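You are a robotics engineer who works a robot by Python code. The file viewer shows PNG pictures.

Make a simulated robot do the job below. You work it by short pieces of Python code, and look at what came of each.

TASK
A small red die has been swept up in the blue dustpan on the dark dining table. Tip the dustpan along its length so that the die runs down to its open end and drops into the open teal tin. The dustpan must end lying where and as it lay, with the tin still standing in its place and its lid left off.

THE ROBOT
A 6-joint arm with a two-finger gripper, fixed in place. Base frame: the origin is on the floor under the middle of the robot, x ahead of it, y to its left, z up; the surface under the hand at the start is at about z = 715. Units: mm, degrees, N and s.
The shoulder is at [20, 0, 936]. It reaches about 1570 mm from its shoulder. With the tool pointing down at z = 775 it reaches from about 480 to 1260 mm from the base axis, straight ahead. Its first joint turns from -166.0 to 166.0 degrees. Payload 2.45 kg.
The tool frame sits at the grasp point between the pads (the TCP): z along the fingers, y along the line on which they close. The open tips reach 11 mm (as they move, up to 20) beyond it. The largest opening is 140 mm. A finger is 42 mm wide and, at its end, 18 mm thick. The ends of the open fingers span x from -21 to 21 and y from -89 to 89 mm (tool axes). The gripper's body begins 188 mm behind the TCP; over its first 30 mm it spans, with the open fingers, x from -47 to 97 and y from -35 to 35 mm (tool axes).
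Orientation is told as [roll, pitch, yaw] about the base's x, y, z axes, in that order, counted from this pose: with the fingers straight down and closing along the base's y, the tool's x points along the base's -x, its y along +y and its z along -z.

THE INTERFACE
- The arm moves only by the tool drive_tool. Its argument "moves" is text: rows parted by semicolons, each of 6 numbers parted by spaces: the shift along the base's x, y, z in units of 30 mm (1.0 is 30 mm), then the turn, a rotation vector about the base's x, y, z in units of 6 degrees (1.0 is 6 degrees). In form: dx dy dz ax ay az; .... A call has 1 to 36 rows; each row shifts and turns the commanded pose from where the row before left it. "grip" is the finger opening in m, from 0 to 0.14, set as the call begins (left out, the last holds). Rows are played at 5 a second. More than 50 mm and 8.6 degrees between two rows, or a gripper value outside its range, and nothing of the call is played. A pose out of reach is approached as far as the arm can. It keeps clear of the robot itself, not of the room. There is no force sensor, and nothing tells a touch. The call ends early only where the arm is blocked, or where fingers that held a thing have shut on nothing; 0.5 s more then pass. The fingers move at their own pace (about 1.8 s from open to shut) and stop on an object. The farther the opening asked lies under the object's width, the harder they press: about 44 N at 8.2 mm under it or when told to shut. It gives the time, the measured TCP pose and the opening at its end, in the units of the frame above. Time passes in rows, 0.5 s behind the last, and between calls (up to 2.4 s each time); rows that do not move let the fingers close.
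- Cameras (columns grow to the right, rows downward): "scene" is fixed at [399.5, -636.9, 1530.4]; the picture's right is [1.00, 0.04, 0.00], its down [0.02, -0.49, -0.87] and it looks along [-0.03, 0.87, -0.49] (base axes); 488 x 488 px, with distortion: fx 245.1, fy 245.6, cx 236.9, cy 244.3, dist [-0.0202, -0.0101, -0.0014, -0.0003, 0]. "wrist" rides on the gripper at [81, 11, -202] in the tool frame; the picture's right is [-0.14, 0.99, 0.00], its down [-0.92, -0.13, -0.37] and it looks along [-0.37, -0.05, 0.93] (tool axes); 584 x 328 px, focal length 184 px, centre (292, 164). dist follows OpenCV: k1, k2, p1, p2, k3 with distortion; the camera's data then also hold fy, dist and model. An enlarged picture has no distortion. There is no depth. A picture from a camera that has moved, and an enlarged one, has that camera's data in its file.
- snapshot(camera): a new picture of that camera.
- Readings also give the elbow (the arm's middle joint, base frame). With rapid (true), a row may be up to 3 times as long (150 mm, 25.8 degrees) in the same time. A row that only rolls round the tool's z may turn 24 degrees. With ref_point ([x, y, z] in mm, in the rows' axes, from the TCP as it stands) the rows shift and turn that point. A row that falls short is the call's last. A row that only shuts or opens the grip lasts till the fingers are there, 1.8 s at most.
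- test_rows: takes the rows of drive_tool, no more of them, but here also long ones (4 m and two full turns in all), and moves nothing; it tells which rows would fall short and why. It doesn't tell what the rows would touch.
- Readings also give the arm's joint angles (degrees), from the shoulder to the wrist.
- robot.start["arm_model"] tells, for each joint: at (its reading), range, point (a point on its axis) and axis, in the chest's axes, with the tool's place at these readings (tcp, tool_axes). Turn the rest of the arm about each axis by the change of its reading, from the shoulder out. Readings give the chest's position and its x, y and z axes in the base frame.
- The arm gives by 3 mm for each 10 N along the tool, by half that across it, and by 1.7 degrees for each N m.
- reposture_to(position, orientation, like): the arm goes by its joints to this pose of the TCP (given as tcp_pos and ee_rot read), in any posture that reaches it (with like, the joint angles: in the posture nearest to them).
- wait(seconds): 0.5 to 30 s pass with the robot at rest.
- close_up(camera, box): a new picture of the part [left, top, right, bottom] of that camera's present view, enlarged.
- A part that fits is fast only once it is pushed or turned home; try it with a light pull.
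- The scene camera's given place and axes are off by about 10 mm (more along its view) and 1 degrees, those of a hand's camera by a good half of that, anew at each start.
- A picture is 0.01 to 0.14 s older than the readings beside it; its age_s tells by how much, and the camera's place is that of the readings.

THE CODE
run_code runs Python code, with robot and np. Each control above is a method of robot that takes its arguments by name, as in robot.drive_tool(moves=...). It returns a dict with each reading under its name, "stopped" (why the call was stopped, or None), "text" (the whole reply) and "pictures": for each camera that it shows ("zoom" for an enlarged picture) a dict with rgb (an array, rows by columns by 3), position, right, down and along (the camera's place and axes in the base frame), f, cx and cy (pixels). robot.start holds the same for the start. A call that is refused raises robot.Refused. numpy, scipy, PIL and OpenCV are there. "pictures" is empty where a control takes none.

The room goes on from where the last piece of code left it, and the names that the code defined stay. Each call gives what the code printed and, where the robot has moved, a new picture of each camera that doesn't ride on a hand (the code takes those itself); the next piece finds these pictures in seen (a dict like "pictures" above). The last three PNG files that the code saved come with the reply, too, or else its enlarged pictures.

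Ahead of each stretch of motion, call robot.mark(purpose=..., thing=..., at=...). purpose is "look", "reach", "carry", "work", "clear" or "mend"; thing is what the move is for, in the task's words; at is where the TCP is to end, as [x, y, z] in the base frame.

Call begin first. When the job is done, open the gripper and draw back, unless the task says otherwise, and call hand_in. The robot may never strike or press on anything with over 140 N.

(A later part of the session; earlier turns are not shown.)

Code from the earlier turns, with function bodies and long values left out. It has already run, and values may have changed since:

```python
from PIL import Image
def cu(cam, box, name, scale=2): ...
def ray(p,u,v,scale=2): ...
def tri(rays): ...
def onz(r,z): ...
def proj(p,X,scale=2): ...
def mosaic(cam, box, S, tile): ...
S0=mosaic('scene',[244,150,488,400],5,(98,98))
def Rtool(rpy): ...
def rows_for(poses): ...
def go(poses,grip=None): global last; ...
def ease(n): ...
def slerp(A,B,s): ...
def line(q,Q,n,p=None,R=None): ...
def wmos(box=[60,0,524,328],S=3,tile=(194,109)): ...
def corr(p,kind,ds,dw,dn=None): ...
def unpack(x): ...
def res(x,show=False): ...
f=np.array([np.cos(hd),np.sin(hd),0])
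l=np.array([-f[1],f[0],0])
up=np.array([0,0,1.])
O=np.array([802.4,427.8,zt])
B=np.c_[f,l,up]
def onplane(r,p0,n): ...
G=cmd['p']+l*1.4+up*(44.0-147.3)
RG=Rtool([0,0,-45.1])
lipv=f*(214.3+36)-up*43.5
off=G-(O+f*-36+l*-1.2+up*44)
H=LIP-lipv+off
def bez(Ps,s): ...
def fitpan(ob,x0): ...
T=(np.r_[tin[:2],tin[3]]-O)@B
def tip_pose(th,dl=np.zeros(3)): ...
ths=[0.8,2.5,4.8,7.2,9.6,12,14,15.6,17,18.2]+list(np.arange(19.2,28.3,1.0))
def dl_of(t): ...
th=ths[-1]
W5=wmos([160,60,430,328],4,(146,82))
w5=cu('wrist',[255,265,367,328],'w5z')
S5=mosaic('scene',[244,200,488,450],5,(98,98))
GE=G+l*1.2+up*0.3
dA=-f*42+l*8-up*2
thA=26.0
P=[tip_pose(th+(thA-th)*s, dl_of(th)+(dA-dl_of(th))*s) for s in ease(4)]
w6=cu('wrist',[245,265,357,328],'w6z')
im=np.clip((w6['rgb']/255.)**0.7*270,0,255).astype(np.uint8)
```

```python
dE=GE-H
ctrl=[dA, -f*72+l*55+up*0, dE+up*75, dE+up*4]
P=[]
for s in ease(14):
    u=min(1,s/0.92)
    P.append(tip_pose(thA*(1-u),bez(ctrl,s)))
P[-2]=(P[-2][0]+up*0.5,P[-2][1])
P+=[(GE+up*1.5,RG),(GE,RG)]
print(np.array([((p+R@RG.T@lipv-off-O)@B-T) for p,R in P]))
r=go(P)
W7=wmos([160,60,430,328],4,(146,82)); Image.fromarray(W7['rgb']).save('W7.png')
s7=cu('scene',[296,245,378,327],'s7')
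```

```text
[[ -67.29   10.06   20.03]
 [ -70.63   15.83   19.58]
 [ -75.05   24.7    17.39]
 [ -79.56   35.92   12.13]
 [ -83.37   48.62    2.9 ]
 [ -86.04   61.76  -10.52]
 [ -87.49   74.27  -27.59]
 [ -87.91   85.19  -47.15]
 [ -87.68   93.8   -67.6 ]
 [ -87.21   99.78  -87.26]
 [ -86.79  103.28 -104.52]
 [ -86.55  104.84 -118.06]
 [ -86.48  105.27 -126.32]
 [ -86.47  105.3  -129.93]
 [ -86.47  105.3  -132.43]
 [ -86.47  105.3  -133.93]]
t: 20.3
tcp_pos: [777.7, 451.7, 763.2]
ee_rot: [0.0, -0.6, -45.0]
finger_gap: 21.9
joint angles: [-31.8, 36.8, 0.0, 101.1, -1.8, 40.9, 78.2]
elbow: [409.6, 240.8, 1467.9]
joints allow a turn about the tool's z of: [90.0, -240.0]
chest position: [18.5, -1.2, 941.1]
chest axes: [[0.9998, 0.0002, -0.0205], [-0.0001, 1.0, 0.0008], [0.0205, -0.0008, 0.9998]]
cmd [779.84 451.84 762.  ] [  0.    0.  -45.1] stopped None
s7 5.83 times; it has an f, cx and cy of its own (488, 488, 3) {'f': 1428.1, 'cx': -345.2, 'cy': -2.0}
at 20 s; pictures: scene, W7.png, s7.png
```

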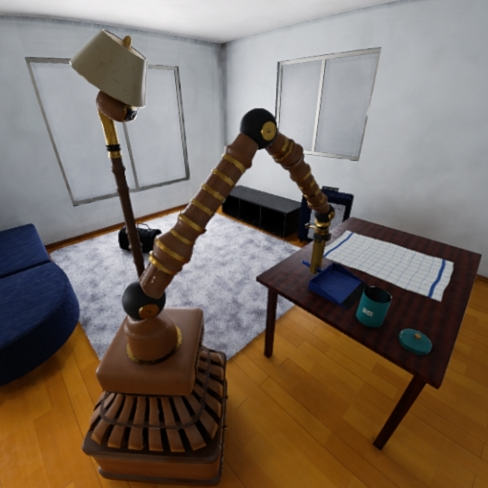

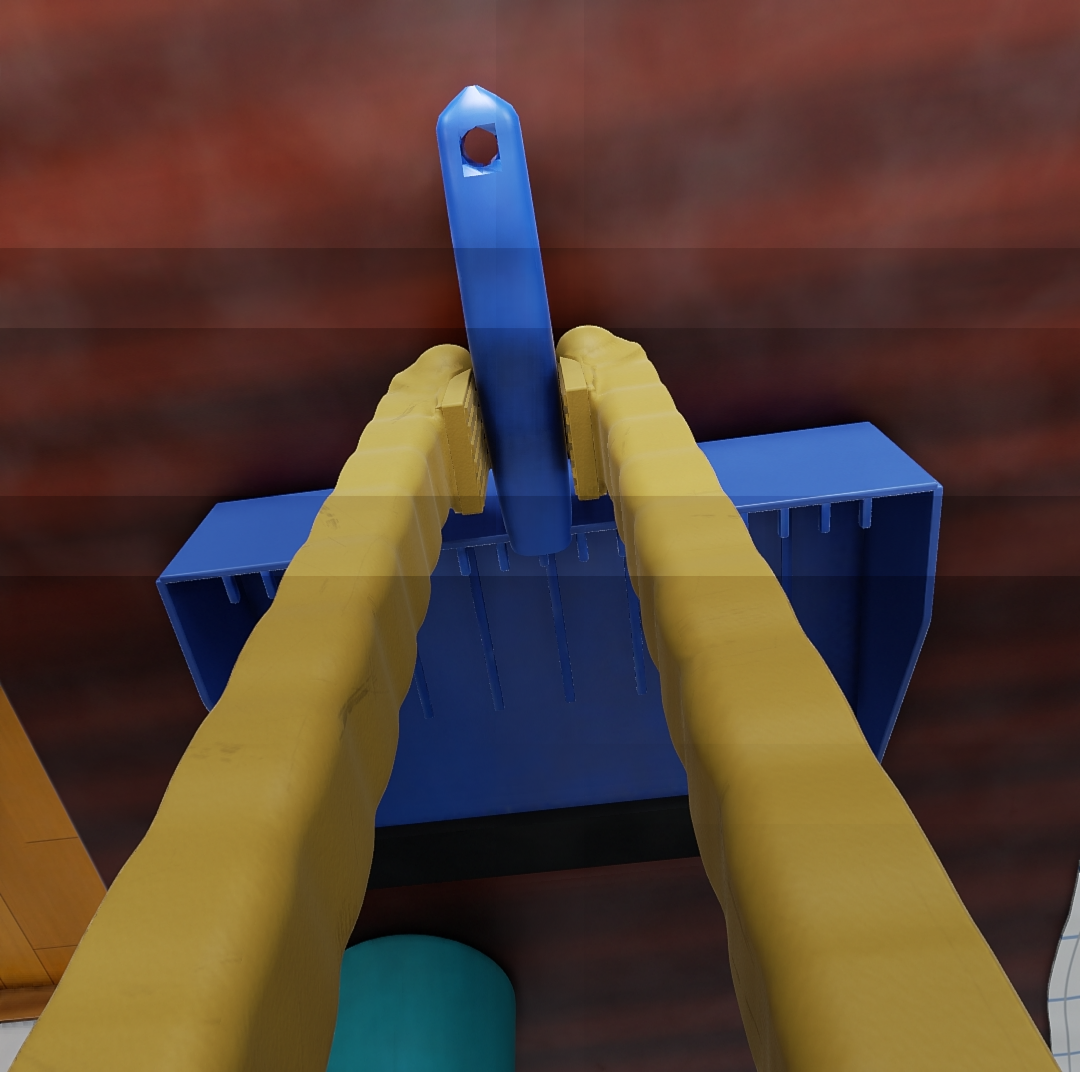

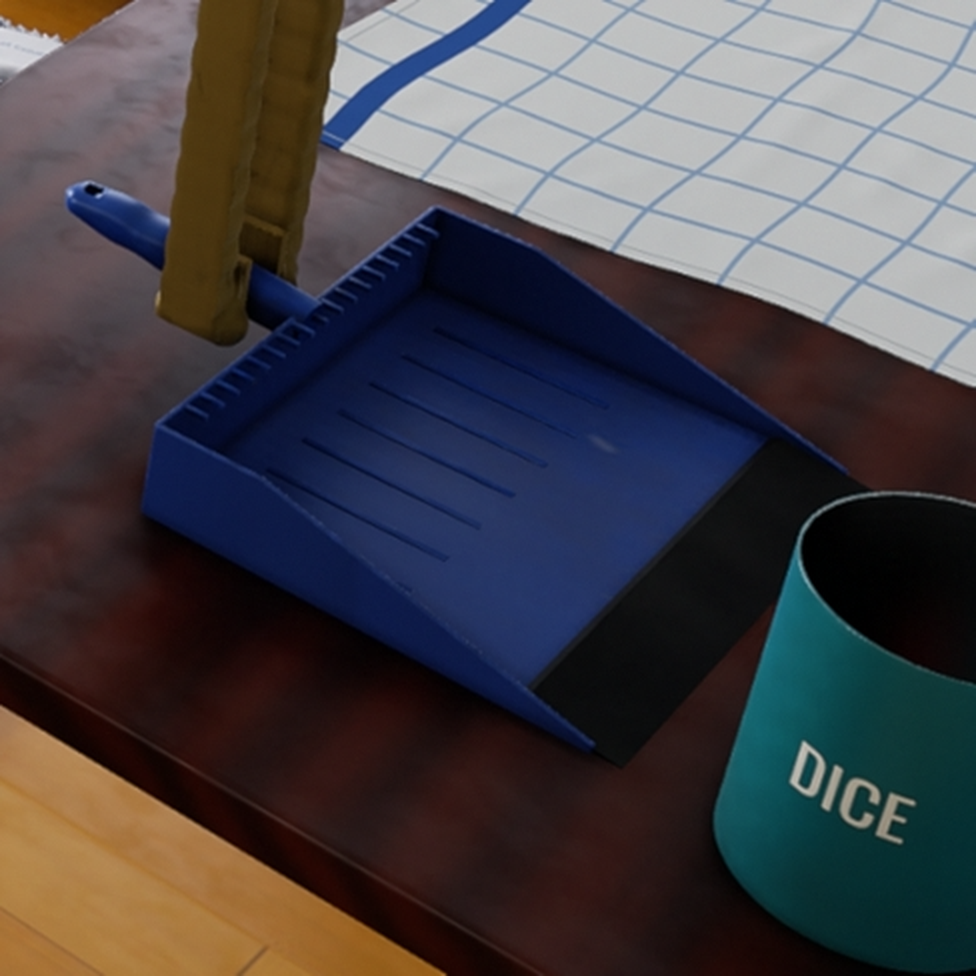

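```python
E=GE+up*200
robot.mark(purpose="clear",thing="blue dustpan",at=[float(v) for v in E])
r=go([(GE,RG)],grip=0.07)
r=go(line(E,RG,8),grip=0.14)
s8=cu('scene',[296,245,378,327],'s8')
W8=wmos(); Image.fromarray(W8['rgb']).save('W8.png')
S8=mosaic('scene',[244,150,488,400],5,(98,98))
Image.fromarray(np.hstack([S0['rgb'][480:1080,260:1000],S8['rgb'][480:1080,260:1000]])).save('cmp.png')
```

```text
t: 21.4
tcp_pos: [777.6, 451.9, 763.0]
ee_rot: [0.1, -0.2, -45.1]
finger_gap: 69.6
joint angles: [-31.7, 36.8, 0.0, 101.0, -1.2, 41.1, 77.6]
elbow: [411.5, 240.9, 1467.3]
joints allow a turn about the tool's z of: [90.0, -240.0]
chest position: [18.5, -1.2, 941.1]
chest axes: [[0.9998, 0.0002, -0.0205], [-0.0001, 1.0, 0.0008], [0.0205, -0.0008, 0.9998]]
cmd [779.84 451.84 762.  ] [  0.    0.  -45.1] stopped None
t: 23.4
tcp_pos: [777.8, 452.0, 961.7]
ee_rot: [0.0, 0.3, -45.0]
finger_gap: 140.0
joint angles: [-31.7, 27.4, 0.0, 93.7, -0.6, 57.9, 77.0]
elbow: [330.0, 190.1, 1535.7]
joints allow a turn about the tool's z of: [90.0, -240.0]
chest position: [18.5, -1.2, 941.1]
chest axes: [[0.9998, 0.0002, -0.0205], [-0.0001, 1.0, 0.0008], [0.0205, -0.0008, 0.9998]]
cmd [779.84 451.84 962.  ] [  0.    0.  -45.1] stopped None
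s8 5.83 times; it has an f, cx and cy of its own (488, 488, 3) {'f': 1428.1, 'cx': -345.2, 'cy': -2.0}
at 23 s; pictures: scene, s8.png, W8.png, cmp.png
```

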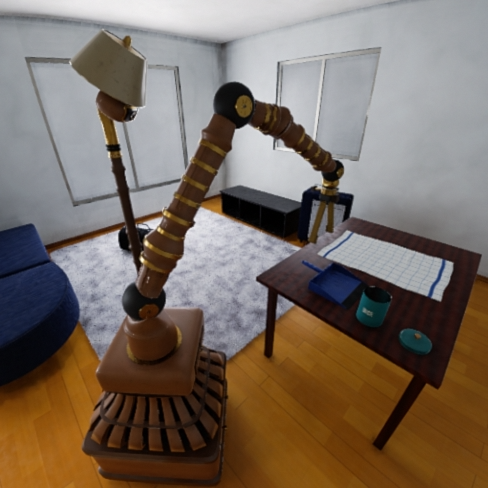

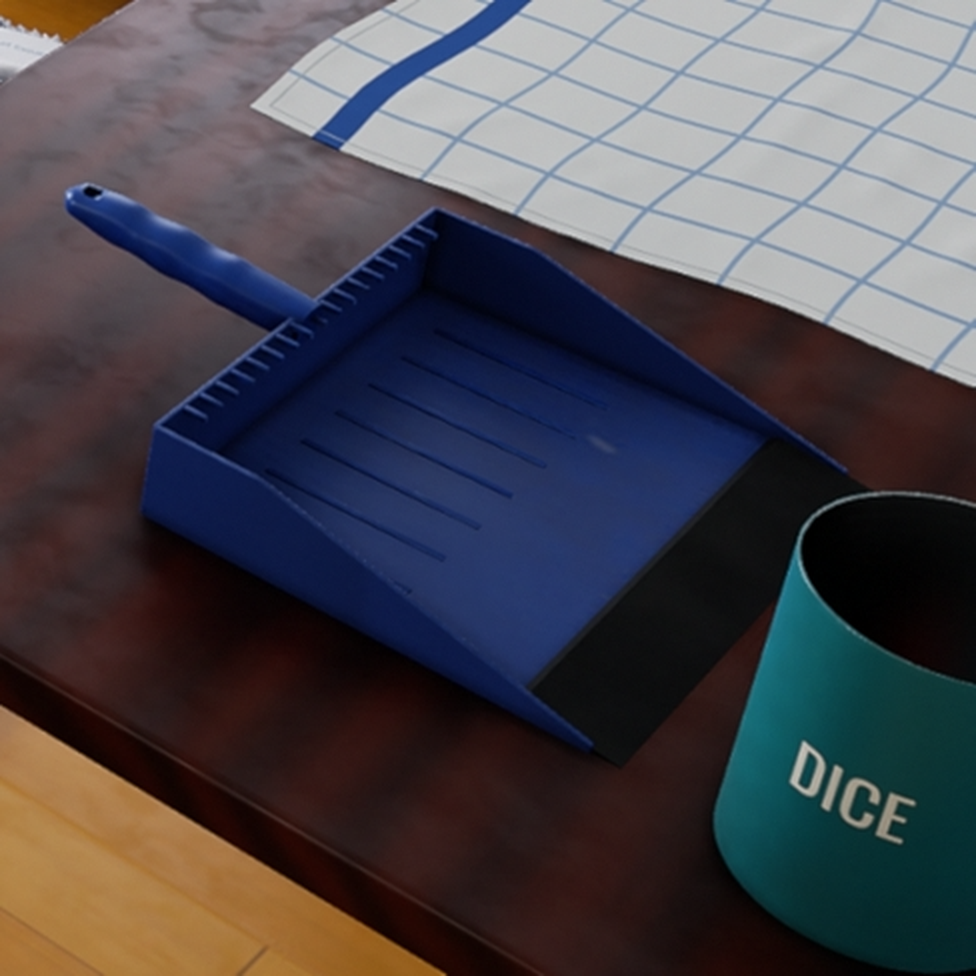

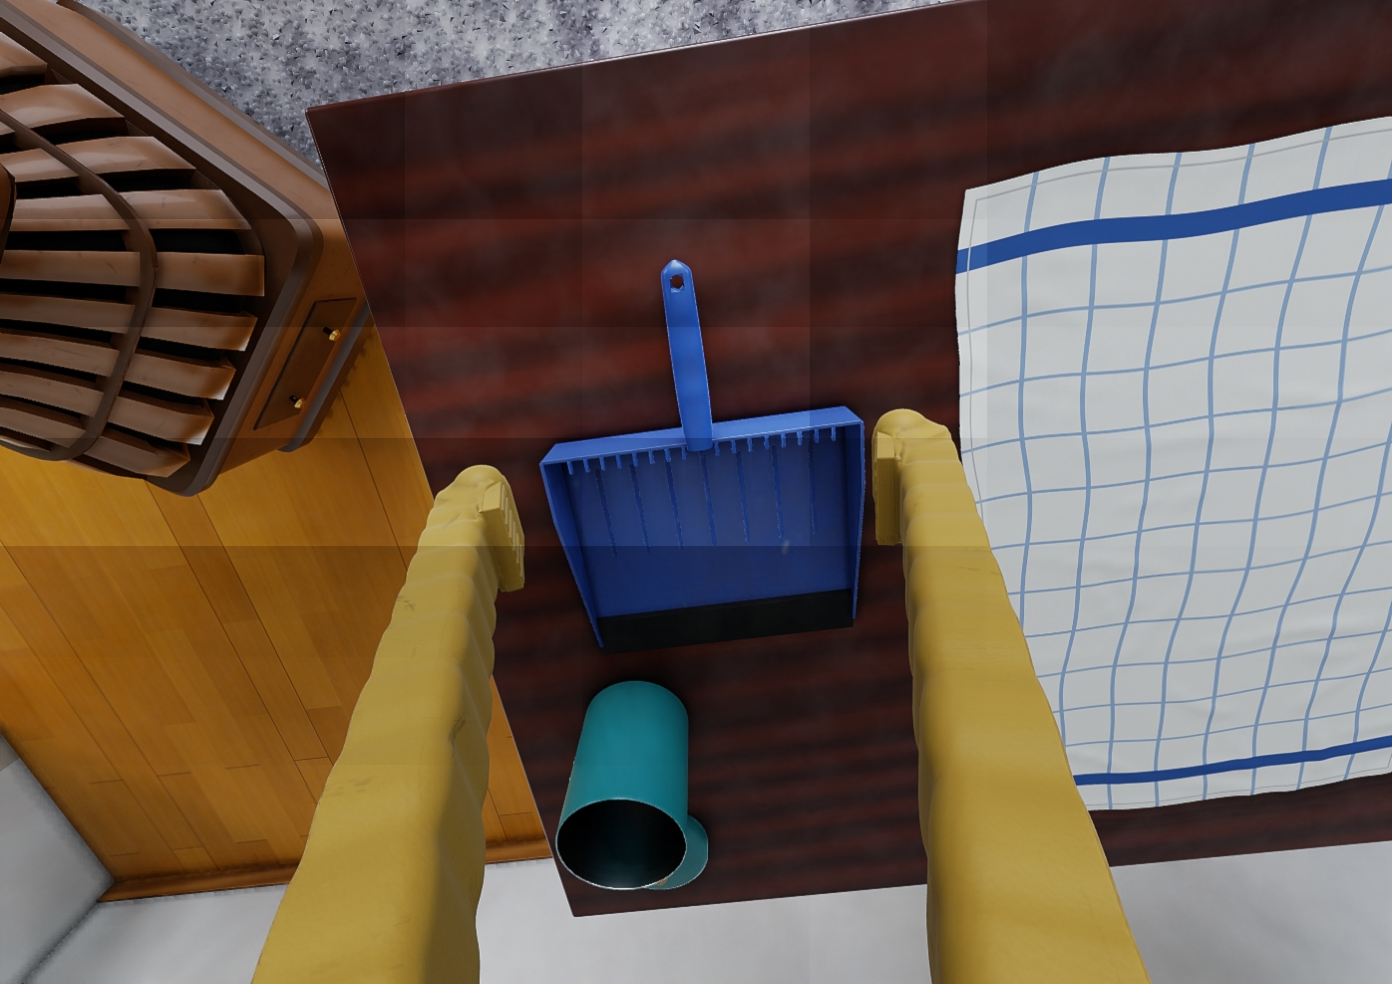

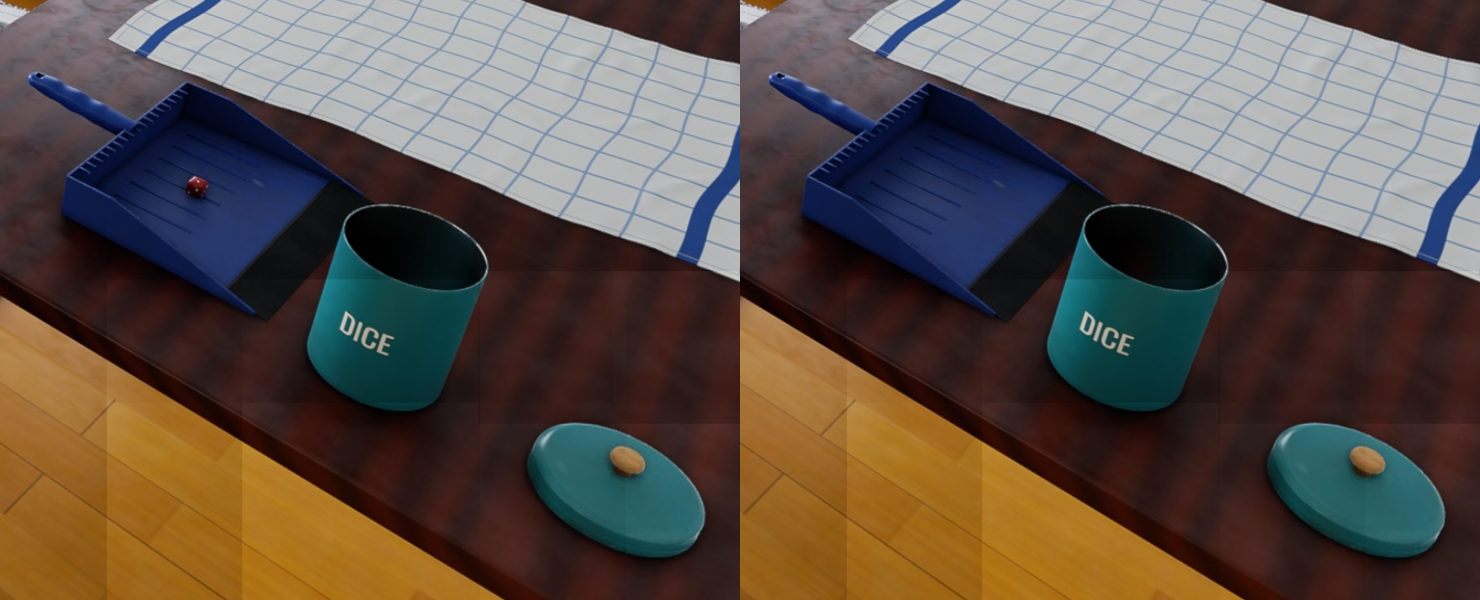

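Request:
hand_in()

```text
Handed in.
```

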